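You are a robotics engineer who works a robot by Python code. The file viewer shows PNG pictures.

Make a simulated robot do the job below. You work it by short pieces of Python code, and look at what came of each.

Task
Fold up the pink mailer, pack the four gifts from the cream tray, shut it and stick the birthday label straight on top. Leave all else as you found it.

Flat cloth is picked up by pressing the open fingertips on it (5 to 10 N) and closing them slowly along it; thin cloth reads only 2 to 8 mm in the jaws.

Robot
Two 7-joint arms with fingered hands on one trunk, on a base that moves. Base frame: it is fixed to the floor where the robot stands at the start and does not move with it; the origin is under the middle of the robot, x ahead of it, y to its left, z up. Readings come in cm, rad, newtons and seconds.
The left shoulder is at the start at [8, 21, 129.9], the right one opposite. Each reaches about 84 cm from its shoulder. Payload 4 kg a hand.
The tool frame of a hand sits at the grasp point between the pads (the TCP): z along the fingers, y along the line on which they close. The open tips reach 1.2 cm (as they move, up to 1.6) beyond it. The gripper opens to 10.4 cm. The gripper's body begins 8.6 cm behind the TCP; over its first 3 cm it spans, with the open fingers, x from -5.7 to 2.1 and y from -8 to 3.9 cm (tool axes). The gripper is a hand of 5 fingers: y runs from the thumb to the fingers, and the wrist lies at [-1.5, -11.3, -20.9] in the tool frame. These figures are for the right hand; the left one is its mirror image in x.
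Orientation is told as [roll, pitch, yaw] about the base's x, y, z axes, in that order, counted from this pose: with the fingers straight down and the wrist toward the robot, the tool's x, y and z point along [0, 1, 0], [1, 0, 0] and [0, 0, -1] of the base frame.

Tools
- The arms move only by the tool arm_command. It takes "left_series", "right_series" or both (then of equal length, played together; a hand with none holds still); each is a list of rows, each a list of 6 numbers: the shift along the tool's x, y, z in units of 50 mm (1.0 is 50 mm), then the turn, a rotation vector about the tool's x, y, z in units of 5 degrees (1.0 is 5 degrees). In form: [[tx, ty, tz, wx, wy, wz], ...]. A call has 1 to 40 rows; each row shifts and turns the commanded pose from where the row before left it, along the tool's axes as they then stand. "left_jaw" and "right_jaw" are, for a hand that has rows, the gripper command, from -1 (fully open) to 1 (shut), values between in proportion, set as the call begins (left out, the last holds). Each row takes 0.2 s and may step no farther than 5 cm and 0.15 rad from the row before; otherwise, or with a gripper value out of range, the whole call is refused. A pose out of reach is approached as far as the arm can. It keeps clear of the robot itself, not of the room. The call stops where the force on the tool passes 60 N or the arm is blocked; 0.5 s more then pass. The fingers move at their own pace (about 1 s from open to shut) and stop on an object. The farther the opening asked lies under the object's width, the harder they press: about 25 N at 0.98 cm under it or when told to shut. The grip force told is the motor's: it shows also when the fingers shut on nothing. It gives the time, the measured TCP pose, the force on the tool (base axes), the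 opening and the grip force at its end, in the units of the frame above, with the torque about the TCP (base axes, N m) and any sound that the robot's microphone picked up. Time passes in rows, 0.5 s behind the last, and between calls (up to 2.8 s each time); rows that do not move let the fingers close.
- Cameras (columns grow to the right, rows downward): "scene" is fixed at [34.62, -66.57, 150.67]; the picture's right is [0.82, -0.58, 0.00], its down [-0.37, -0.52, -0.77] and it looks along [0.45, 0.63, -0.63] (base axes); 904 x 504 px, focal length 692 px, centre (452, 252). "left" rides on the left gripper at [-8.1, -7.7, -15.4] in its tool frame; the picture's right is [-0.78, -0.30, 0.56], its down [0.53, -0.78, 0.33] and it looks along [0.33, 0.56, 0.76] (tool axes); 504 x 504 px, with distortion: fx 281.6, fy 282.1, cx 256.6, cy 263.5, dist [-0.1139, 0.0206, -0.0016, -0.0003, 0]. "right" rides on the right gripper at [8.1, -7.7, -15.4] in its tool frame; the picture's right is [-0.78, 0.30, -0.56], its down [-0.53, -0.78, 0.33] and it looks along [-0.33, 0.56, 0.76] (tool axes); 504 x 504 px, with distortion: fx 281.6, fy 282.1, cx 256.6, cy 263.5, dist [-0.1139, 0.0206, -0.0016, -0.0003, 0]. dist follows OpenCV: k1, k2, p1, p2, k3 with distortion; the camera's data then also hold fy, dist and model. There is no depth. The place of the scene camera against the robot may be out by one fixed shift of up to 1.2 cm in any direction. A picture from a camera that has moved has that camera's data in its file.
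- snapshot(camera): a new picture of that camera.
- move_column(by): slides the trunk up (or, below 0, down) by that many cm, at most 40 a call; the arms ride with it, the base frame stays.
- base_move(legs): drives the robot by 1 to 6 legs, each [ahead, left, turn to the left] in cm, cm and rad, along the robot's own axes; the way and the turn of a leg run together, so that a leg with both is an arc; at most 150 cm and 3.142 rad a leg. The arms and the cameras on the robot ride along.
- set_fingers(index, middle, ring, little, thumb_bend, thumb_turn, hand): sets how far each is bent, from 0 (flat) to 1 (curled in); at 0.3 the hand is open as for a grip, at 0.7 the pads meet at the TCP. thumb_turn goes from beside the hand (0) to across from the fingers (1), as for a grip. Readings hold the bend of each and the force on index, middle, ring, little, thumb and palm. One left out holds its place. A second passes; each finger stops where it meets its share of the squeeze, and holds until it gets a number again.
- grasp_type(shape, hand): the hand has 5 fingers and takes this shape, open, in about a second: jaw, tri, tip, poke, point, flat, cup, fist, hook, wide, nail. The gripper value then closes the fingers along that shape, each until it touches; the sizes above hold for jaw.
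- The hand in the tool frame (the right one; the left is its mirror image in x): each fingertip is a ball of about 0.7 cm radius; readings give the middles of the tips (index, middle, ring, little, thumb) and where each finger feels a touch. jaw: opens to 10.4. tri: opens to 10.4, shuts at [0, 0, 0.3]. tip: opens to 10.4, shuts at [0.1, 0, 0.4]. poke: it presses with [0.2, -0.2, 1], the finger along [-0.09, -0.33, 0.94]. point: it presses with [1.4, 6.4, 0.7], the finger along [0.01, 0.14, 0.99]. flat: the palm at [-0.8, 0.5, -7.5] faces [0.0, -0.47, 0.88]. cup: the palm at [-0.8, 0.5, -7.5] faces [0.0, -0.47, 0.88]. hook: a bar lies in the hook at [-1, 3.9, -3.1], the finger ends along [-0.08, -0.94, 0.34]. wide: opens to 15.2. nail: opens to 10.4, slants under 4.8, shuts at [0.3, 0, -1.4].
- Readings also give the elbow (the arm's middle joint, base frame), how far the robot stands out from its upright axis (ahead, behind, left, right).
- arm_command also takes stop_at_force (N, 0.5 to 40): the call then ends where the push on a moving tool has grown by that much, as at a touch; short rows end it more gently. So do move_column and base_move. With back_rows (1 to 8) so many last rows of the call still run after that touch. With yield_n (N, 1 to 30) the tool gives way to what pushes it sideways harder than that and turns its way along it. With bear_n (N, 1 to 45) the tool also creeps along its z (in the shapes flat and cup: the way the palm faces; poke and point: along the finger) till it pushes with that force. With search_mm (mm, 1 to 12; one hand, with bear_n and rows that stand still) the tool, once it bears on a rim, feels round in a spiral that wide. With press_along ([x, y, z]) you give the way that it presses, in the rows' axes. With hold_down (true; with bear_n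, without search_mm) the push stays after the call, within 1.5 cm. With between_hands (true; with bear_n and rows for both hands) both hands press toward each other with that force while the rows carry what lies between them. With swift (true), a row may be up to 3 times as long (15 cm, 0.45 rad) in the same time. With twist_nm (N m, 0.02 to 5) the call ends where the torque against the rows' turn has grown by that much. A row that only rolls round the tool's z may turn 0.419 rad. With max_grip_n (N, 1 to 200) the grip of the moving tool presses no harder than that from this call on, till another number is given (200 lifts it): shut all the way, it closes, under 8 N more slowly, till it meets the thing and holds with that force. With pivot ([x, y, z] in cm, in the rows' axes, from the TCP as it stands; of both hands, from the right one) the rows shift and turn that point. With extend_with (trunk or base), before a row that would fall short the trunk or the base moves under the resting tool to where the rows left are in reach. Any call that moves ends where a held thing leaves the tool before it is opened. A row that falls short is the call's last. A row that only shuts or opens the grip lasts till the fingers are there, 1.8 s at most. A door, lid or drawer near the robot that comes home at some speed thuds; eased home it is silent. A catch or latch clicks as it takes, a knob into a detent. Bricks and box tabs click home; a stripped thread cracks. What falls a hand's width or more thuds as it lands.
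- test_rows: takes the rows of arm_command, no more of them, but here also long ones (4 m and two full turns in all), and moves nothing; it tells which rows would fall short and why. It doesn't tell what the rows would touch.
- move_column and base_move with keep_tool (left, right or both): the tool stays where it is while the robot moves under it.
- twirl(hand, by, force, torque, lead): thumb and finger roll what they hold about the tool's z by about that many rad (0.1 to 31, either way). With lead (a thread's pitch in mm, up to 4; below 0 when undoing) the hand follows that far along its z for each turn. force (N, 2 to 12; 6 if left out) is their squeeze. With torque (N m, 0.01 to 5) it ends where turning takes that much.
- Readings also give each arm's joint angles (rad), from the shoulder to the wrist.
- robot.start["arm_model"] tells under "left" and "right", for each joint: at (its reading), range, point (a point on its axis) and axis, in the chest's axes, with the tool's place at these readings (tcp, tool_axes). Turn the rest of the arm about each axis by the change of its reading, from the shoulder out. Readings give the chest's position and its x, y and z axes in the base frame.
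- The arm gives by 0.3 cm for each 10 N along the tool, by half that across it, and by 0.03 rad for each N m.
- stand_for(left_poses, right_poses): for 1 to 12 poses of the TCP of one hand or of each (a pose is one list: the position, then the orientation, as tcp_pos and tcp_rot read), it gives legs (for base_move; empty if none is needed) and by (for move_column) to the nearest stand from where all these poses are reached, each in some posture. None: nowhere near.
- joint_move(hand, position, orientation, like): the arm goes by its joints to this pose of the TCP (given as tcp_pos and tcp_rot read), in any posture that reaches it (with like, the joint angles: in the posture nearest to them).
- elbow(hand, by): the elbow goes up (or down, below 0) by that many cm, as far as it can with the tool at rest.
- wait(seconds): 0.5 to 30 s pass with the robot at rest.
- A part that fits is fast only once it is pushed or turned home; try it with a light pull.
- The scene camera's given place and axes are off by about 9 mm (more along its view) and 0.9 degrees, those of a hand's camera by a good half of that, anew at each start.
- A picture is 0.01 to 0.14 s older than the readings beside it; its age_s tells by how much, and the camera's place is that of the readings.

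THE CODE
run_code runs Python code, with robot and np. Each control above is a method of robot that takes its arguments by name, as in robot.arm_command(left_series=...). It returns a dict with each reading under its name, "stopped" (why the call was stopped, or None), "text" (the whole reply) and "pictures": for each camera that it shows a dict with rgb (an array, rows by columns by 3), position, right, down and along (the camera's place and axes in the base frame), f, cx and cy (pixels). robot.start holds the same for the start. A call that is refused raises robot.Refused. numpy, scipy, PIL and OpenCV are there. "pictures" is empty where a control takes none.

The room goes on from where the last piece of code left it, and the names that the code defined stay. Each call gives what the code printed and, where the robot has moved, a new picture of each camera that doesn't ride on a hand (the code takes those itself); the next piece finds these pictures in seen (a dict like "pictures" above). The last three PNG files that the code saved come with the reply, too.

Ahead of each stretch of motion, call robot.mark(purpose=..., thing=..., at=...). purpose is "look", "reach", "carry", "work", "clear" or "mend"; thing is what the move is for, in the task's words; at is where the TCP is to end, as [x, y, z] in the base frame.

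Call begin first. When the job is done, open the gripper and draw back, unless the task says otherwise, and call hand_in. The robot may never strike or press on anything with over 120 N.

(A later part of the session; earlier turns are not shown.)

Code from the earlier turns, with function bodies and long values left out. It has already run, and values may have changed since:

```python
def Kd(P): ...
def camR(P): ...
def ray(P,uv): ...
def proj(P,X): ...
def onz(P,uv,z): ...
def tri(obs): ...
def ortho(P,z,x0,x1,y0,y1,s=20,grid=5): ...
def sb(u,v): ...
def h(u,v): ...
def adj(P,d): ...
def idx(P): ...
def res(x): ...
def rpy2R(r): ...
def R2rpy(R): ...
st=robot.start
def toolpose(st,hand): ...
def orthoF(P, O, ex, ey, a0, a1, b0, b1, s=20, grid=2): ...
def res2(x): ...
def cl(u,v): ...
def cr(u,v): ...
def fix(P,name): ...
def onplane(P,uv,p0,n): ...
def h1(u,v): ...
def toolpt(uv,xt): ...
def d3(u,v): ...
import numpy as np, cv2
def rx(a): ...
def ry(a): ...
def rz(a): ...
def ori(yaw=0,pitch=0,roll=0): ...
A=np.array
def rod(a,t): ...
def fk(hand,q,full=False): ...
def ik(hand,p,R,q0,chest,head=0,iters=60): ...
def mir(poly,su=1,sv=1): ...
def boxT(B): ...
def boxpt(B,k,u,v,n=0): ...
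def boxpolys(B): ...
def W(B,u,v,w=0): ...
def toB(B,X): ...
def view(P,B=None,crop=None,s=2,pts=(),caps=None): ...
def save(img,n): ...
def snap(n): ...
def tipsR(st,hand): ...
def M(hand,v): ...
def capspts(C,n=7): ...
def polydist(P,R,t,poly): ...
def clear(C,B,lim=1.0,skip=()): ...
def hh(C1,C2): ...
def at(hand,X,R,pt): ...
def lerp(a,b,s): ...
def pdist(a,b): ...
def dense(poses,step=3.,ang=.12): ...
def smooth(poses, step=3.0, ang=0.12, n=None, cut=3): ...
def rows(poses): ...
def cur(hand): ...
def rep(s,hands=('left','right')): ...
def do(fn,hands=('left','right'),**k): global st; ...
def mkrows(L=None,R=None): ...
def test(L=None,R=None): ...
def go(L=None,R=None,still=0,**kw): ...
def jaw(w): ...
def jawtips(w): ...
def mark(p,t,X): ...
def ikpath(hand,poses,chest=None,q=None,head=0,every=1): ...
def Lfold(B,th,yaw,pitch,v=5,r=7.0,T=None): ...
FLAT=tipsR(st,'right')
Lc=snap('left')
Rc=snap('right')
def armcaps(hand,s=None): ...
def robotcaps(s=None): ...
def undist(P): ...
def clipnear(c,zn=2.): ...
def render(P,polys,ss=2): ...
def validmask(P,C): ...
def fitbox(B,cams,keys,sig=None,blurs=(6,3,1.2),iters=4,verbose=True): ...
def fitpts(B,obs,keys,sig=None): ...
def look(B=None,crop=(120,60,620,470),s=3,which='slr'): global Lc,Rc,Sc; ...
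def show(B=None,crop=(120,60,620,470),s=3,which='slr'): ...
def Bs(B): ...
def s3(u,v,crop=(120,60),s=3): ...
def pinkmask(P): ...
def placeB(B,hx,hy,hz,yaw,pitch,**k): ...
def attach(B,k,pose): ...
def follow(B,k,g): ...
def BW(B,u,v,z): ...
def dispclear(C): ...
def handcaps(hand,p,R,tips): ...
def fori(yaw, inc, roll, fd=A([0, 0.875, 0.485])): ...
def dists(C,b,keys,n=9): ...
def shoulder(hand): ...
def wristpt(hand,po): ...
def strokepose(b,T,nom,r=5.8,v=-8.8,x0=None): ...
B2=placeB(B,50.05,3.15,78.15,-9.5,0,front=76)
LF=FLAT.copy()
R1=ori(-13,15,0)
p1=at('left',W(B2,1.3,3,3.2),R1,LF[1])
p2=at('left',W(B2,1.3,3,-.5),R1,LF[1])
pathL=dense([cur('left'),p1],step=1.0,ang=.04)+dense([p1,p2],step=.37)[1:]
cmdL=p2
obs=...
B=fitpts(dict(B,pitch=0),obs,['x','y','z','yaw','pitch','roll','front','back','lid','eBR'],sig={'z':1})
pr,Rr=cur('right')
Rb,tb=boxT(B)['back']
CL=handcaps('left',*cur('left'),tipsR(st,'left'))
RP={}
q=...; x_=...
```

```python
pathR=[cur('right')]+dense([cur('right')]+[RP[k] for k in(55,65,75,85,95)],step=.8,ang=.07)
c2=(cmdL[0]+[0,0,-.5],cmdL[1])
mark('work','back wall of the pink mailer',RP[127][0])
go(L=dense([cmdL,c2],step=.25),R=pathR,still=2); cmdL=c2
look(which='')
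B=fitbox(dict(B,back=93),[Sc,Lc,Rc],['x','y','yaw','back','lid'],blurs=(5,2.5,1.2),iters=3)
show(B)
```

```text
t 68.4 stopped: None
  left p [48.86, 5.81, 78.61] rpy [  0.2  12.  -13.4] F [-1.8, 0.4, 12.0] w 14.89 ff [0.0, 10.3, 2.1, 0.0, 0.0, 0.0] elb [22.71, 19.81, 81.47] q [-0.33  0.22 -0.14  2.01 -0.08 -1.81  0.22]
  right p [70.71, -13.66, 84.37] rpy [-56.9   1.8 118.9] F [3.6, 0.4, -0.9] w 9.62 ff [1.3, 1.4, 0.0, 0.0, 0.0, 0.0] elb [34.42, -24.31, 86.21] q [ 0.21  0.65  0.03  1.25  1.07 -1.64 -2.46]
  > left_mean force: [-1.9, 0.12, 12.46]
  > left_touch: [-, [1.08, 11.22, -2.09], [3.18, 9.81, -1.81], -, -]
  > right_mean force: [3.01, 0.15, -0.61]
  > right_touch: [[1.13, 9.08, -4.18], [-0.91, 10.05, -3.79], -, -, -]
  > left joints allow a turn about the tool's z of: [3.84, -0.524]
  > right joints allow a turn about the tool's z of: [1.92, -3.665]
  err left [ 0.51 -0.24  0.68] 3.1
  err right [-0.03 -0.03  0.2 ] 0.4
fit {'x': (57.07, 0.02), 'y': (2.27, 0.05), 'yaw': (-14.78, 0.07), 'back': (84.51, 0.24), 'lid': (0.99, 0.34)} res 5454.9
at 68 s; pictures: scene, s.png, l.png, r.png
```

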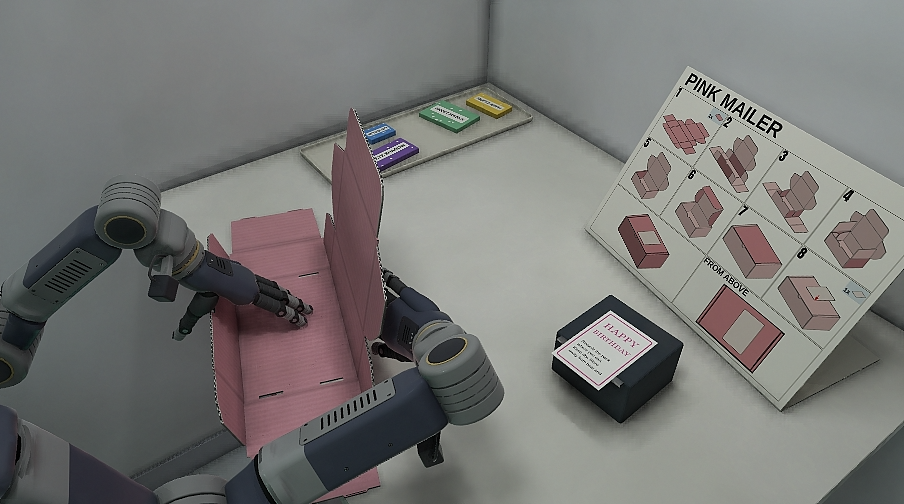

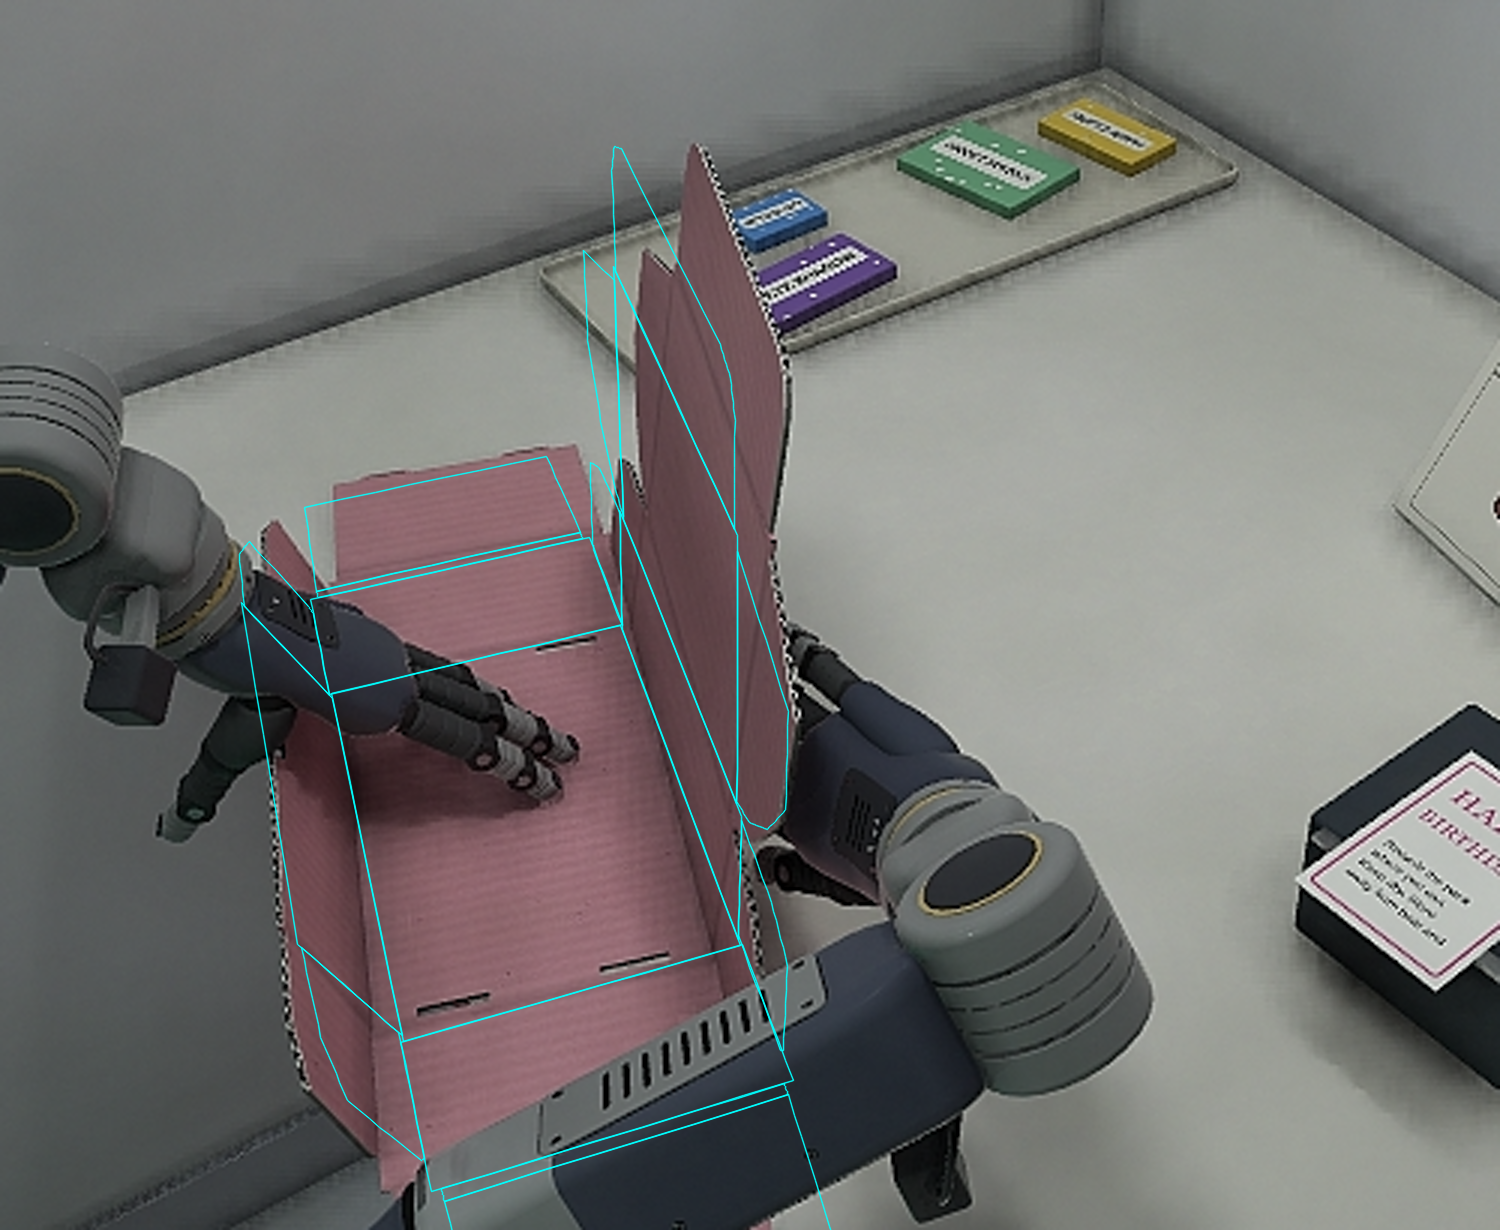

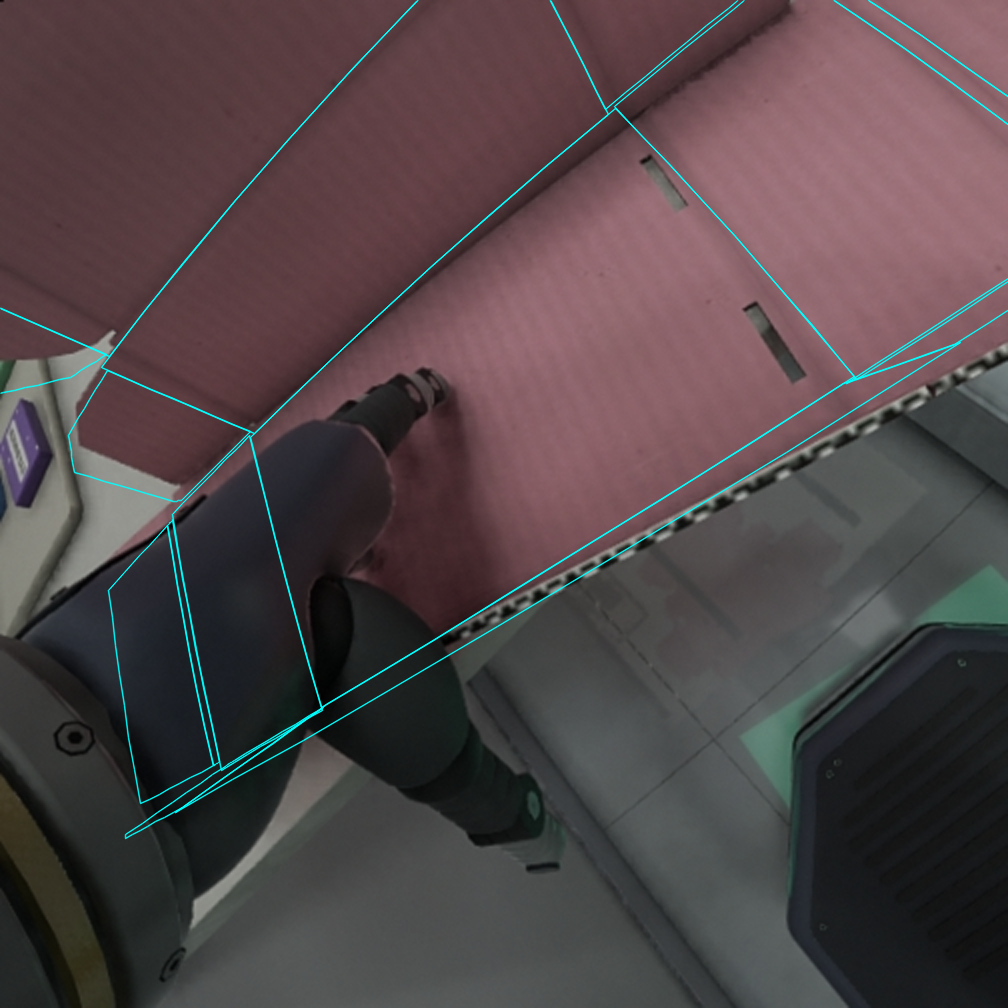

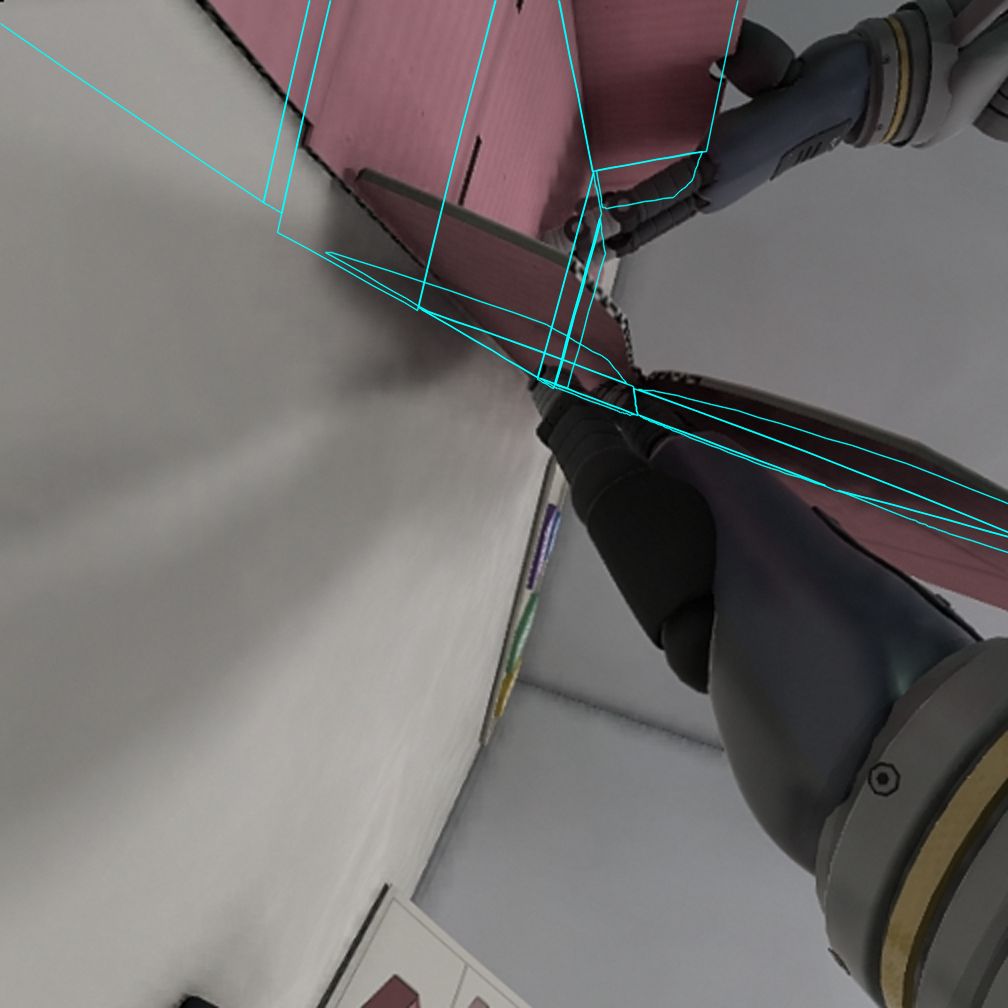

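```python
obs=[(Sc,('base',-3.9,-10.9),s3(454,1004)),(Sc,('base',3.9,-10.9),s3(634,962)),(Sc,('base',3.9,10.9),s3(566,645)),(Sc,('iL',-6.8,27.5),s3(334,485)),(Sc,('iL',6.8,27.5),s3(576,446)),
(Sc,('dL',26.5,17.25),s3(648,251)),(Sc,('eBL',13.3,18.1),s3(623,460)),(Sc,('tuck',36.65,8.5),s3(698,144)),(Sc,('lid',29.55,-10.2),s3(774,540)),(Sc,('oR',-7.5,-19.3),s3(383,1192)),(Sc,('eFL',-13.3,18.1),s3(274,521)),
(Lc,('base',3.9,-10.9),h(663,183)),(Lc,('base',-3.9,-10.9),h(774,343)),(Lc,('eBL',13.3,18.1),h(76,445)),(Lc,('lid',15.2,10.6),h(112,333)),(Rc,('oR',7.5,-19.3),h(305,143))]
B=fitpts(dict(B,yaw=-18,back=80,lid=0),obs,['x','y','yaw','front','back','lid'])
pr,Rr=cur('right'); Rb,tb=boxT(B)['back']; print((pr+tipsR(st,'right')@Rr.T-tb)@Rb)
print(toB(B,cur('left')[0]+A(st['left_fingertips'])@cur('left')[1].T))
show(B,which='s')
```

```text
fit {'x': 56.78, 'y': 2.76, 'yaw': -18.95, 'front': 73.13, 'back': 76.73, 'lid': 2.9} res [-0.6 -0.4 -0.7  0.1 -1.  -0.  -0.7  2.4 -0.8  1.8 -0.5 -0.5 -0.2 -0.   0.5  0.2 -0.4 -0.4 -0.5 -2.3 -0.  -0.1 -1.9  1.4 -2.1  1.2  0.6 -0.8 -0.2  0.2 -5.7
 -0.5]
[[ 14.08  -6.56  -0.83]
 [ 15.7   -4.71  -0.55]
 [ 17.94  -4.48  -1.2 ]
 [ 20.85  -5.81  -2.26]
 [ 13.12 -11.77  -1.5 ]]
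[[  1.58   0.08   0.92]
 [  2.73   2.53   0.59]
 [  1.12   4.46   0.74]
 [ -3.1    5.49   1.07]
 [-14.69   1.15   1.97]]
at 68 s; pictures: s.png
```

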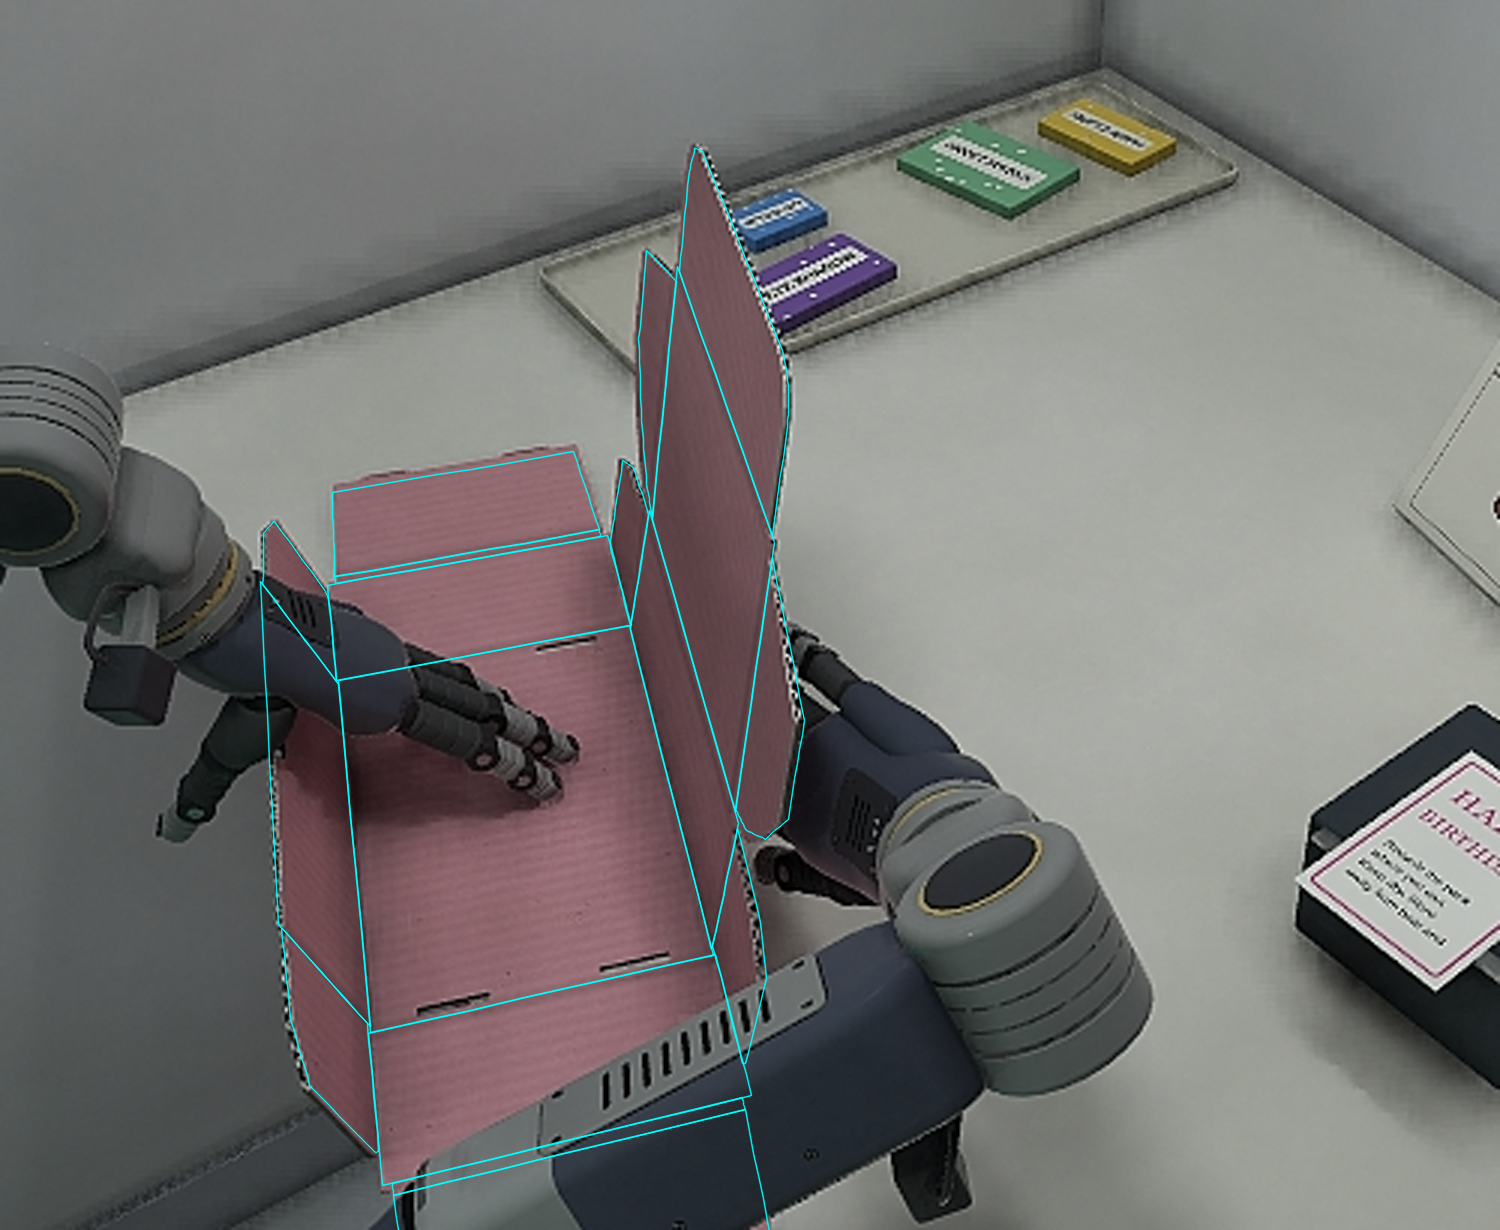

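```python
def armmodel(hand,q):
    s=dict(st); s[hand+'_joint angles']=q; return armcaps(hand,s)
q=A(st['right_joint angles']); CL=handcaps('left',*cur('left'),tipsR(st,'left')); B['lid']=0
x_=None; RP={}
for th,ro,inc,v in[(76,-55,16,-2.5),(78,-52,18,1.5),(90,-54,20,2.2),(102,-56,23,2.2),(114,-58,27,2.2),(124,-60,31,2.2),(133,-60,35,2.2)]:
    b=dict(B,back=th); po,x_=strokepose(b,FLAT,A([112,inc,ro]),r=5.7,v=v,x0=x_); C=handcaps('right',*po,FLAT); RP[th]=po
    q=ikpath('right',[po],q=q)
    print(th,np.round(x_,1),clear(C,b,.5),clear(armmodel('right',q)[2:],b,3),hh(C,CL),clear(CL+armcaps('left')[2:],b,.5,skip=['base','front']))
test(R=dense([cur('right')]+list(RP.values())))
```

```text
0 e 0.0 q [ 0.08  0.66  0.12  1.19  0.98 -1.58 -2.37] elb [ 35. -22.  86.] wr [ 63. -28.  96.]
76 [112.  16. -55.   0.] [('back', 'idx3', 0.02), ('lid', 'mid3', 0.2)] [] (8.0, 'idx3', 'idx3') [('table', 'mid3', -0.0)]
0 e 0.0 q [-0.04  0.71  0.16  1.15  0.88 -1.54 -2.28] elb [ 36. -20.  87.] wr [ 64. -23.  98.]
78 [112.  18. -52.   0.] [('back', 'idx3', 0.02), ('lid', 'mid3', 0.39), ('dR', 'wrist', 0.28)] [('dR', 'fore', 0.2)] (6.8, 'idx3', 'mid3') [('table', 'mid3', -0.0)]
0 e 0.0 q [-0.07  0.69  0.15  1.23  0.85 -1.54 -2.26] elb [ 36. -19.  87.] wr [ 63. -22.  99.]
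90 [112.  20. -54.   0.] [('back', 'idx3', 0.02)] [('dR', 'fore', -0.04)] (6.1, 'idx3', 'mid3') [('table', 'mid3', -0.0)]
0 e 0.0 q [-0.09  0.66  0.13  1.31  0.81 -1.55 -2.25] elb [ 35. -19.  86.] wr [ 62. -21. 100.]
102 [112.  23. -56.   0.] [('back', 'idx3', 0.02)] [('dR', 'fore', 0.24)] (5.3, 'idx3', 'mid3') [('table', 'mid3', -0.0)]
0 e 0.0 q [-0.11  0.64  0.09  1.39  0.76 -1.56 -2.23] elb [ 34. -19.  86.] wr [ 60. -19. 101.]
114 [112.  27. -58.   0.] [('back', 'idx3', 0.02)] [('dR', 'fore', 0.27)] (4.4, 'idx3', 'mid2') [('table', 'mid3', -0.0)]
0 e 0.0 q [-0.12  0.63  0.06  1.45  0.71 -1.58 -2.22] elb [ 34. -19.  86.] wr [ 59. -18. 102.]
124 [112.  31. -60.   0.] [('back', 'idx3', 0.02)] [('dR', 'fore', 0.48)] (3.4, 'idx3', 'mid2') [('table', 'mid3', -0.0)]
0 e 0.0 q [-0.14  0.63  0.02  1.49  0.64 -1.6  -2.18] elb [ 34. -19.  86.] wr [ 59. -16. 103.]
133 [112.  35. -60.   0.] [('back', 'idx3', 0.02)] [('dR', 'fore', 0.96)] (2.6, 'idx3', 'mid2') [('lid', 'wrist', -0.33), ('tuck', 'wrist', -2.56), ('table', 'mid3', -0.0)]
TEST: every row is in reach
right fingertips at the last pose, as now bent (base frame): [[61.3, 3.2, 83.0], [62.1, 5.4, 84.0], [63.2, 5.8, 86.0], [64.4, 4.9, 89.0], [60.0, -1.9, 83.5]]
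at 68 s; pictures: scene
```

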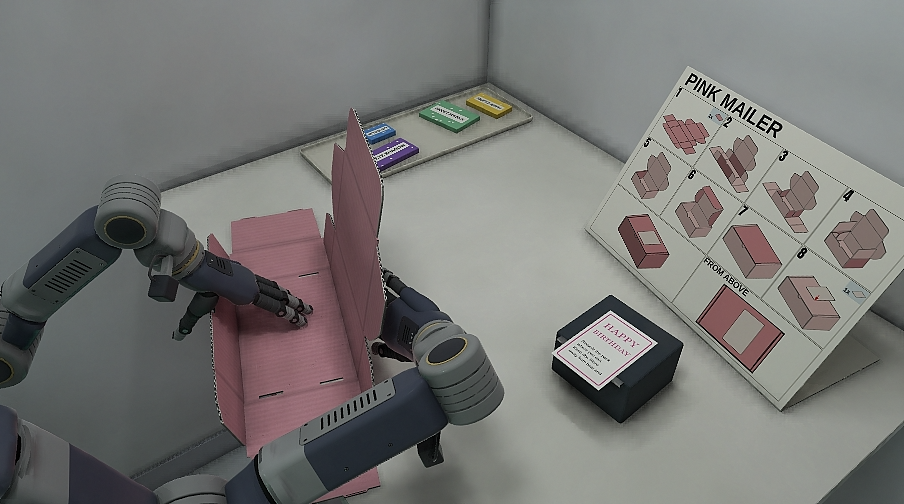

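```python
x_=None; RP={}
for th,ro,inc,v in[(74,-55,15,-3),(76,-53,16,0.6),(88,-54,18,1.0),(101,-56,21,1.0),(113,-58,25,1.0)]:
    b=dict(B,back=th); po,x_=strokepose(b,FLAT,A([112,inc,ro]),r=5.7,v=v,x0=x_); RP[th]=po
go(R=dense([cur('right')]+list(RP.values()),step=1.0,ang=.07),still=1)
look(dict(B,back=111))
```

```text
t 71.9 stopped: None
  right p [69.4, -5.82, 84.57] rpy [-50.9   7.9 117.5] F [3.0, -0.5, -0.4] w 9.62 ff [3.2, 0.0, 0.1, 0.0, 0.0, 0.0] elb [33.76, -21.99, 85.43] q [ 0.05  0.62 -0.08  1.41  0.89 -1.53 -2.2 ]
  > left_touch: [-, [1.11, 11.23, -2.22], [3.27, 9.94, -1.89], -, -]
  > right_touch: [[1.61, 10.21, -2.41], -, -, -, -]
  > right joints allow a turn about the tool's z of: [1.745, -3.491]
  err right [-0.07 -0.22  0.12] 0.1
at 72 s; pictures: scene, s.png, l.png, r.png
```

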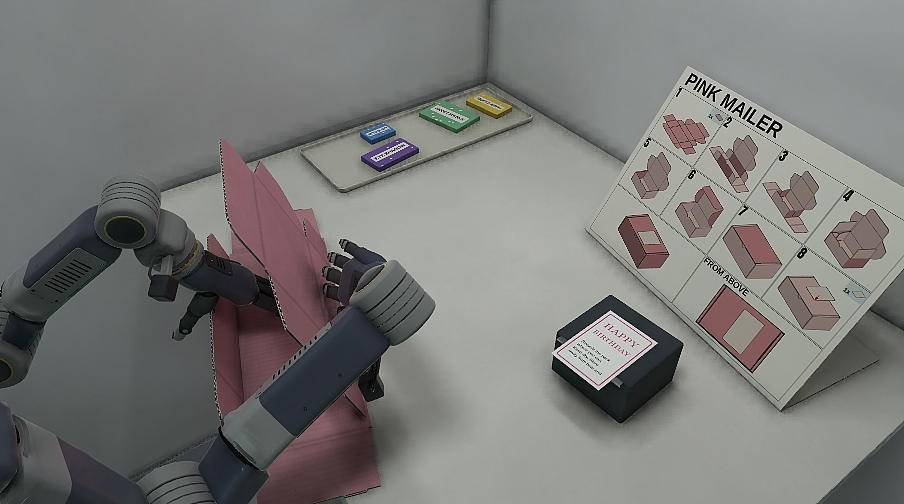

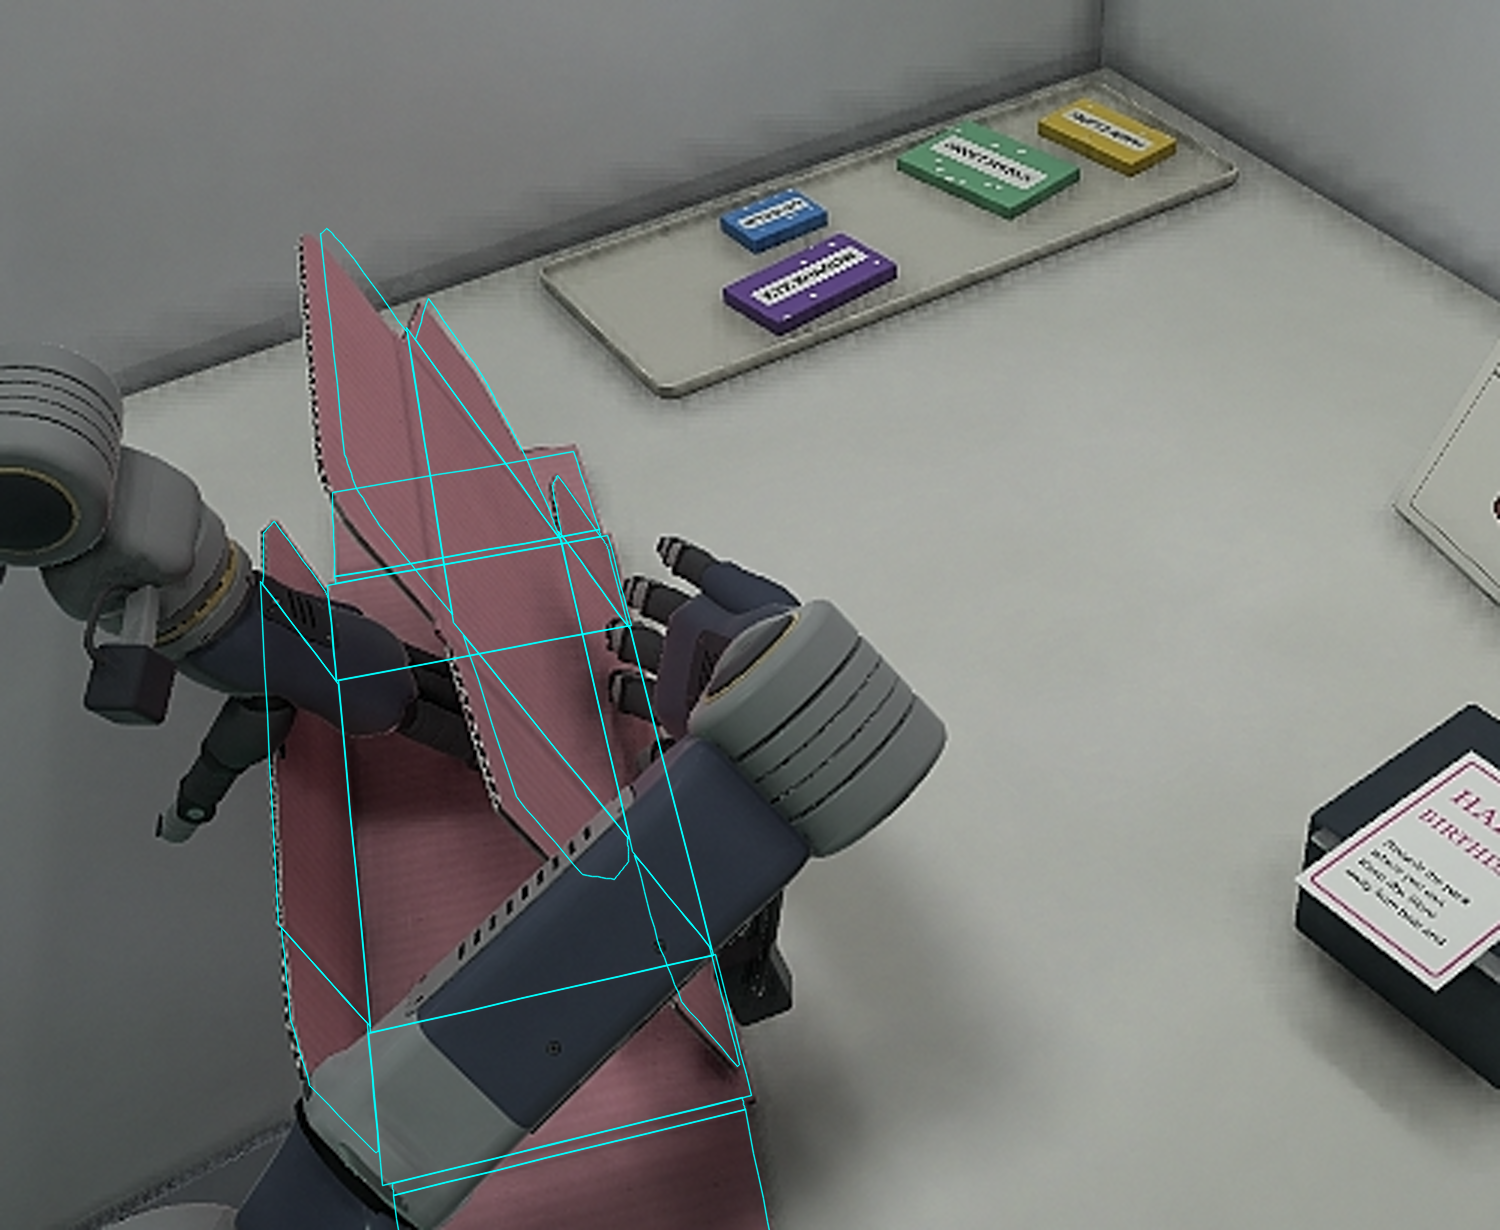

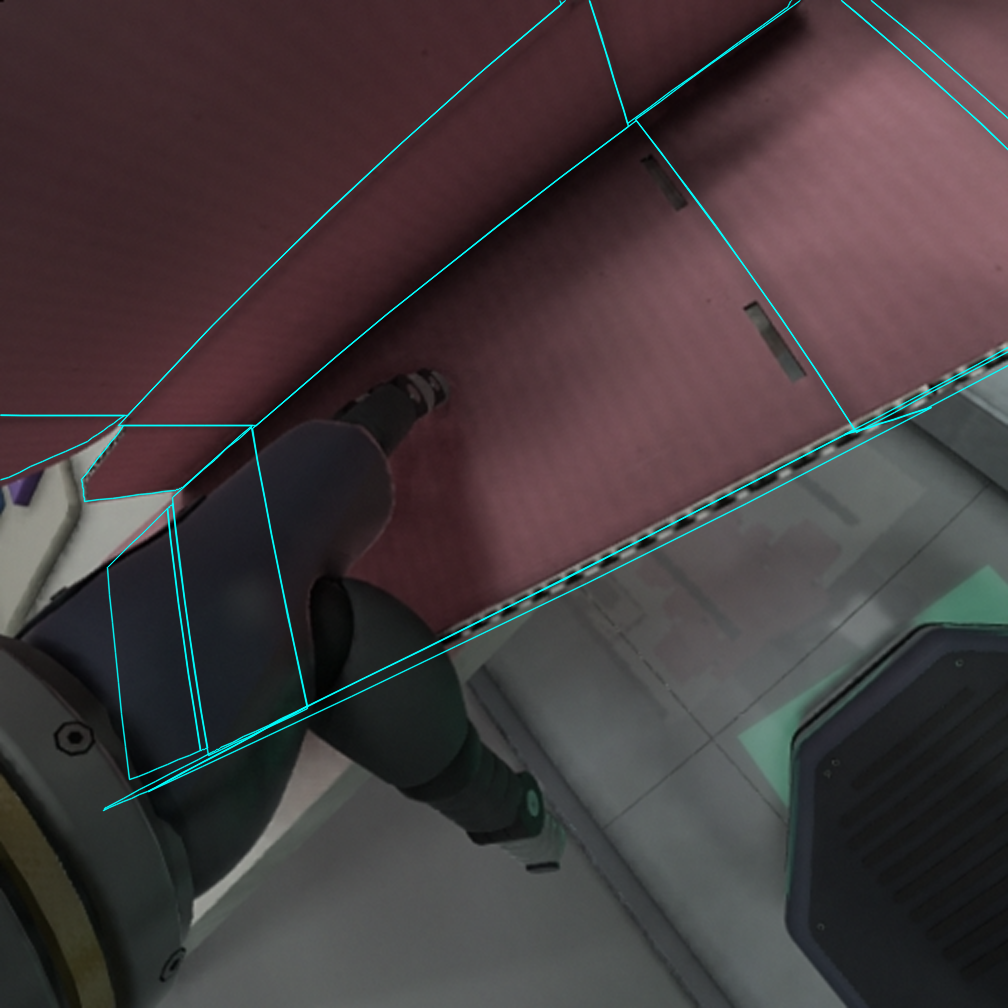

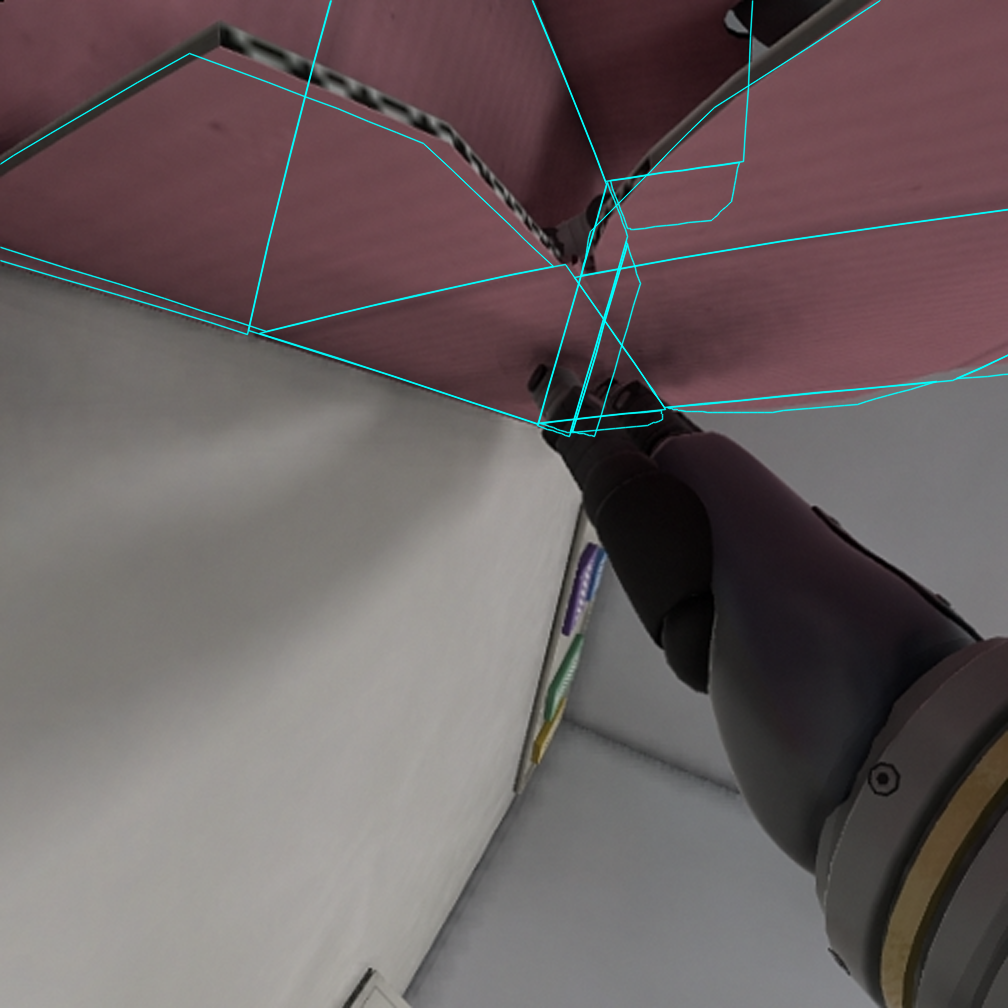

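```python
for th,ro,inc,v in[(124,-60,29,1.0),(133,-60,33,1.0)]:
    b=dict(B,back=th); po,x_=strokepose(b,FLAT,A([112,inc,ro]),r=5.7,v=v,x0=x_); RP[th]=po
go(R=dense([cur('right'),RP[124],RP[133]],step=.5,ang=.05),still=2)
look(dict(B,back=131),which='')
save(view(Sc,dict(B,back=131),(120,60,620,470),3),'s0.png')
back=[RP[133],RP[113]]
for th,ro,inc,v in[(90,-50,20,-1),(65,-40,14,-4),(48,-33,8,-8)]:
    b=dict(B,back=th); po,x_=strokepose(b,FLAT,A([108,inc,ro]),r=5.7,v=v,x0=x_); back.append(po)
out=at('right',W(B,13.5,-19,7),fori(B['yaw']+100,20,-20),FLAT[0])
back+=[at('right',W(B,13.5,-15,4),fori(B['yaw']+104,12,-28),FLAT[0]),out]
pathR=smooth(back,step=1.8,ang=.09,cut=1)
for po in pathR[6:]: C=handcaps('right',*po,FLAT); print(clear(C,dict(B,back=60),.7),dispclear(C))
```

```text
t 73.8 stopped: None
  right p [67.92, -4.58, 84.87] rpy [-49.   15.2 119.2] F [3.8, -3.5, 2.8] w 0.0 ff [5.6, 0.1, 0.0, 0.0, 0.0, 0.1] elb [33.64, -21.74, 85.5] q [ 0.02  0.61 -0.15  1.5   0.78 -1.56 -2.15]
  > left_mean force: [-1.62, 0.54, 11.72]
  > left_touch: [-, [1.13, 11.21, -2.17], -, -, -]
  > right_mean force: [3.89, -3.01, 3.2]
  > right_touch: [[1.57, 10.42, -2.5], -, -, -, -]
  > right joints allow a turn about the tool's z of: [1.745, -2.618]
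  err right [0.09 0.12 0.  ] 0.7
[('back', 'thumb2', -1.05), ('lid', 'mid2', -0.89), ('eBR', 'thumb2', -0.96), ('dR', 'wrist', -2.0)] (10.1, 'wrist')
[('back', 'idx3', -0.36), ('lid', 'mid3', -0.09), ('eBR', 'thumb2', -0.31), ('dR', 'palm', -0.54)] (8.9, 'wrist')
[('back', 'thumb3', 0.13), ('lid', 'mid3', 0.56), ('eBR', 'thumb3', 0.14), ('dR', 'palm', 0.34)] (8.5, 'wrist')
[('eBR', 'thumb3', 0.6)] (8.3, 'wrist')
[] (8.5, 'wrist')
[] (8.1, 'lit1')
[] (8.0, 'lit1')
[] (8.0, 'lit1')
[] (7.9, 'lit1')
[] (8.1, 'lit1')
[] (8.4, 'lit2')
[] (8.6, 'lit2')
[] (8.7, 'lit3')
[] (8.8, 'lit3')
at 74 s; pictures: scene, s0.png
```

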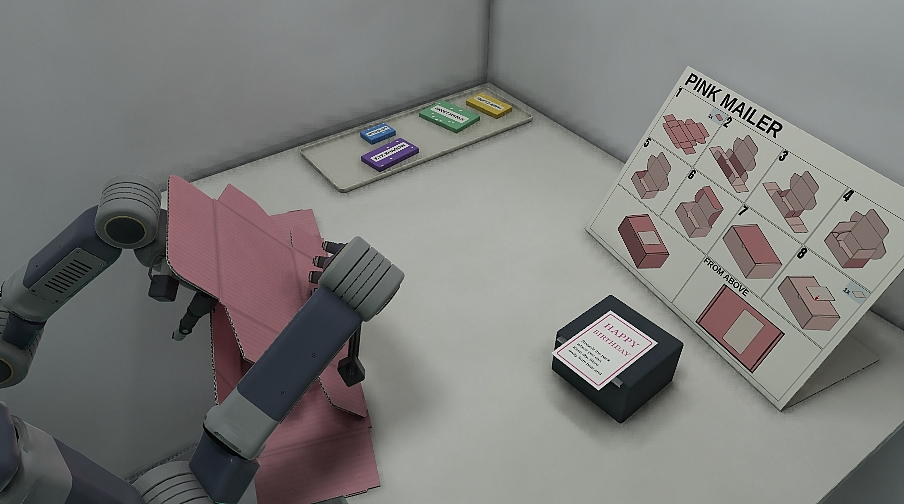

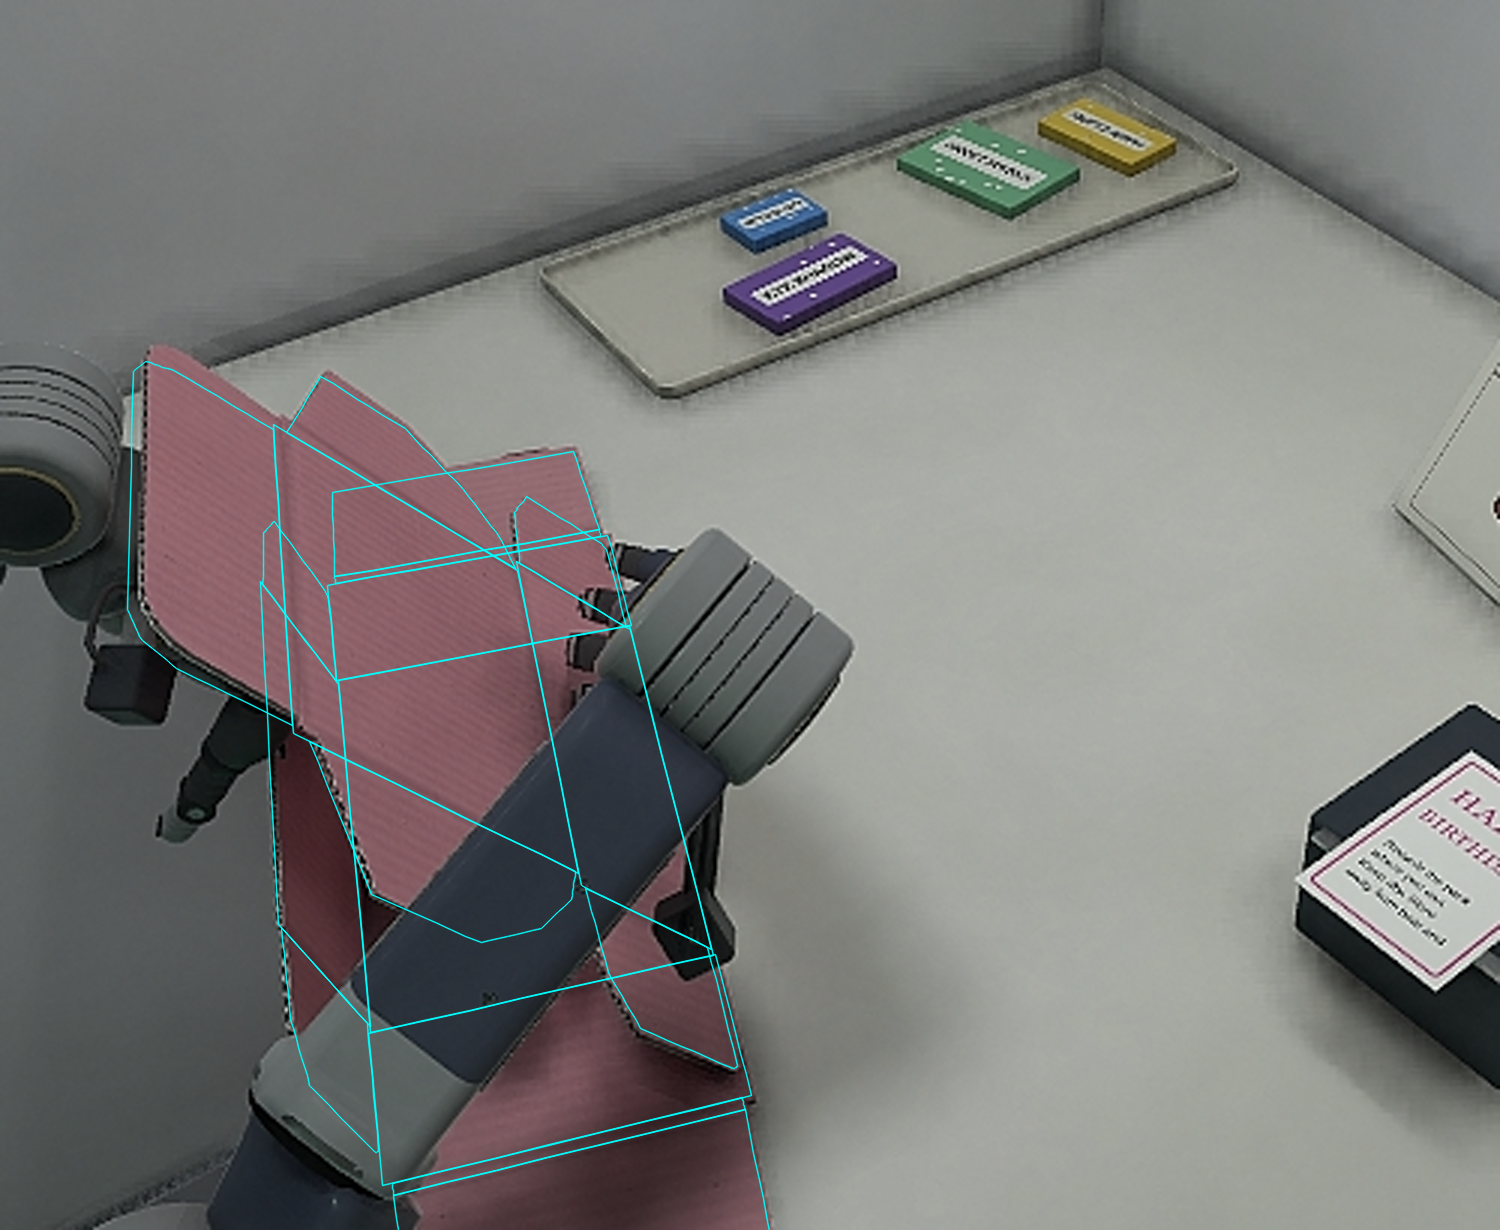

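```python
mark('reach','right back ear of the pink mailer',out[0])
go(R=pathR)
do('set_fingers',hand='right',index=0,middle=.95,ring=.95,little=.95,thumb_bend=.8,thumb_turn=1,hands=['right'])
print(st['right_fingertips'],st['right_bend'])
look(dict(B,back=60))
```

```text
t 78.2 stopped: None
  right p [65.49, -28.79, 81.95] rpy [-18.6  -7.6  91.2] F [-0.2, 0.2, -0.7] w 0.0 ff [0.0, 0.0, 0.1, 0.0, 0.0, 0.0] elb [36.2, -30.08, 88.36] q [ 0.45  0.79  0.04  1.13  0.86 -1.92 -1.85]
  > left_touch: [-, [1.12, 11.18, -2.18], [3.33, 9.84, -1.89], -, -]
  > right joints allow a turn about the tool's z of: [5.411, -1.745]
  err right [ 0.12  0.14 -0.1 ] 0.6
t 79.5 stopped: None
  right p [65.44, -28.8, 82.0] rpy [-18.7  -7.6  91.2] F [-0.3, 0.4, 0.0] w 7.87 ff [0.0, 0.0, 0.0, 0.1, 0.0, 0.1] elb [36.2, -30.08, 88.36] q [ 0.45  0.79  0.04  1.13  0.86 -1.92 -1.85]
  > left_mean force: [-1.04, 0.59, 12.14]
  > left_touch: [[-1.23, 9.7, -1.87], [1.1, 11.17, -2.25], [3.3, 9.92, -1.85], -, -]
  > right_mean force: [0.18, -0.1, -0.05]
[[1.22, 9.77, -2.5], [-1.21, 5.68, 0.79], [-3.26, 5.13, 0.19], [-5.95, 4.14, -1.48], [6.71, 2.09, -3.44]] [0.0, 0.31, 0.35, 0.43, 0.83, 0.25]
at 80 s; pictures: scene, s.png, l.png, r.png
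```

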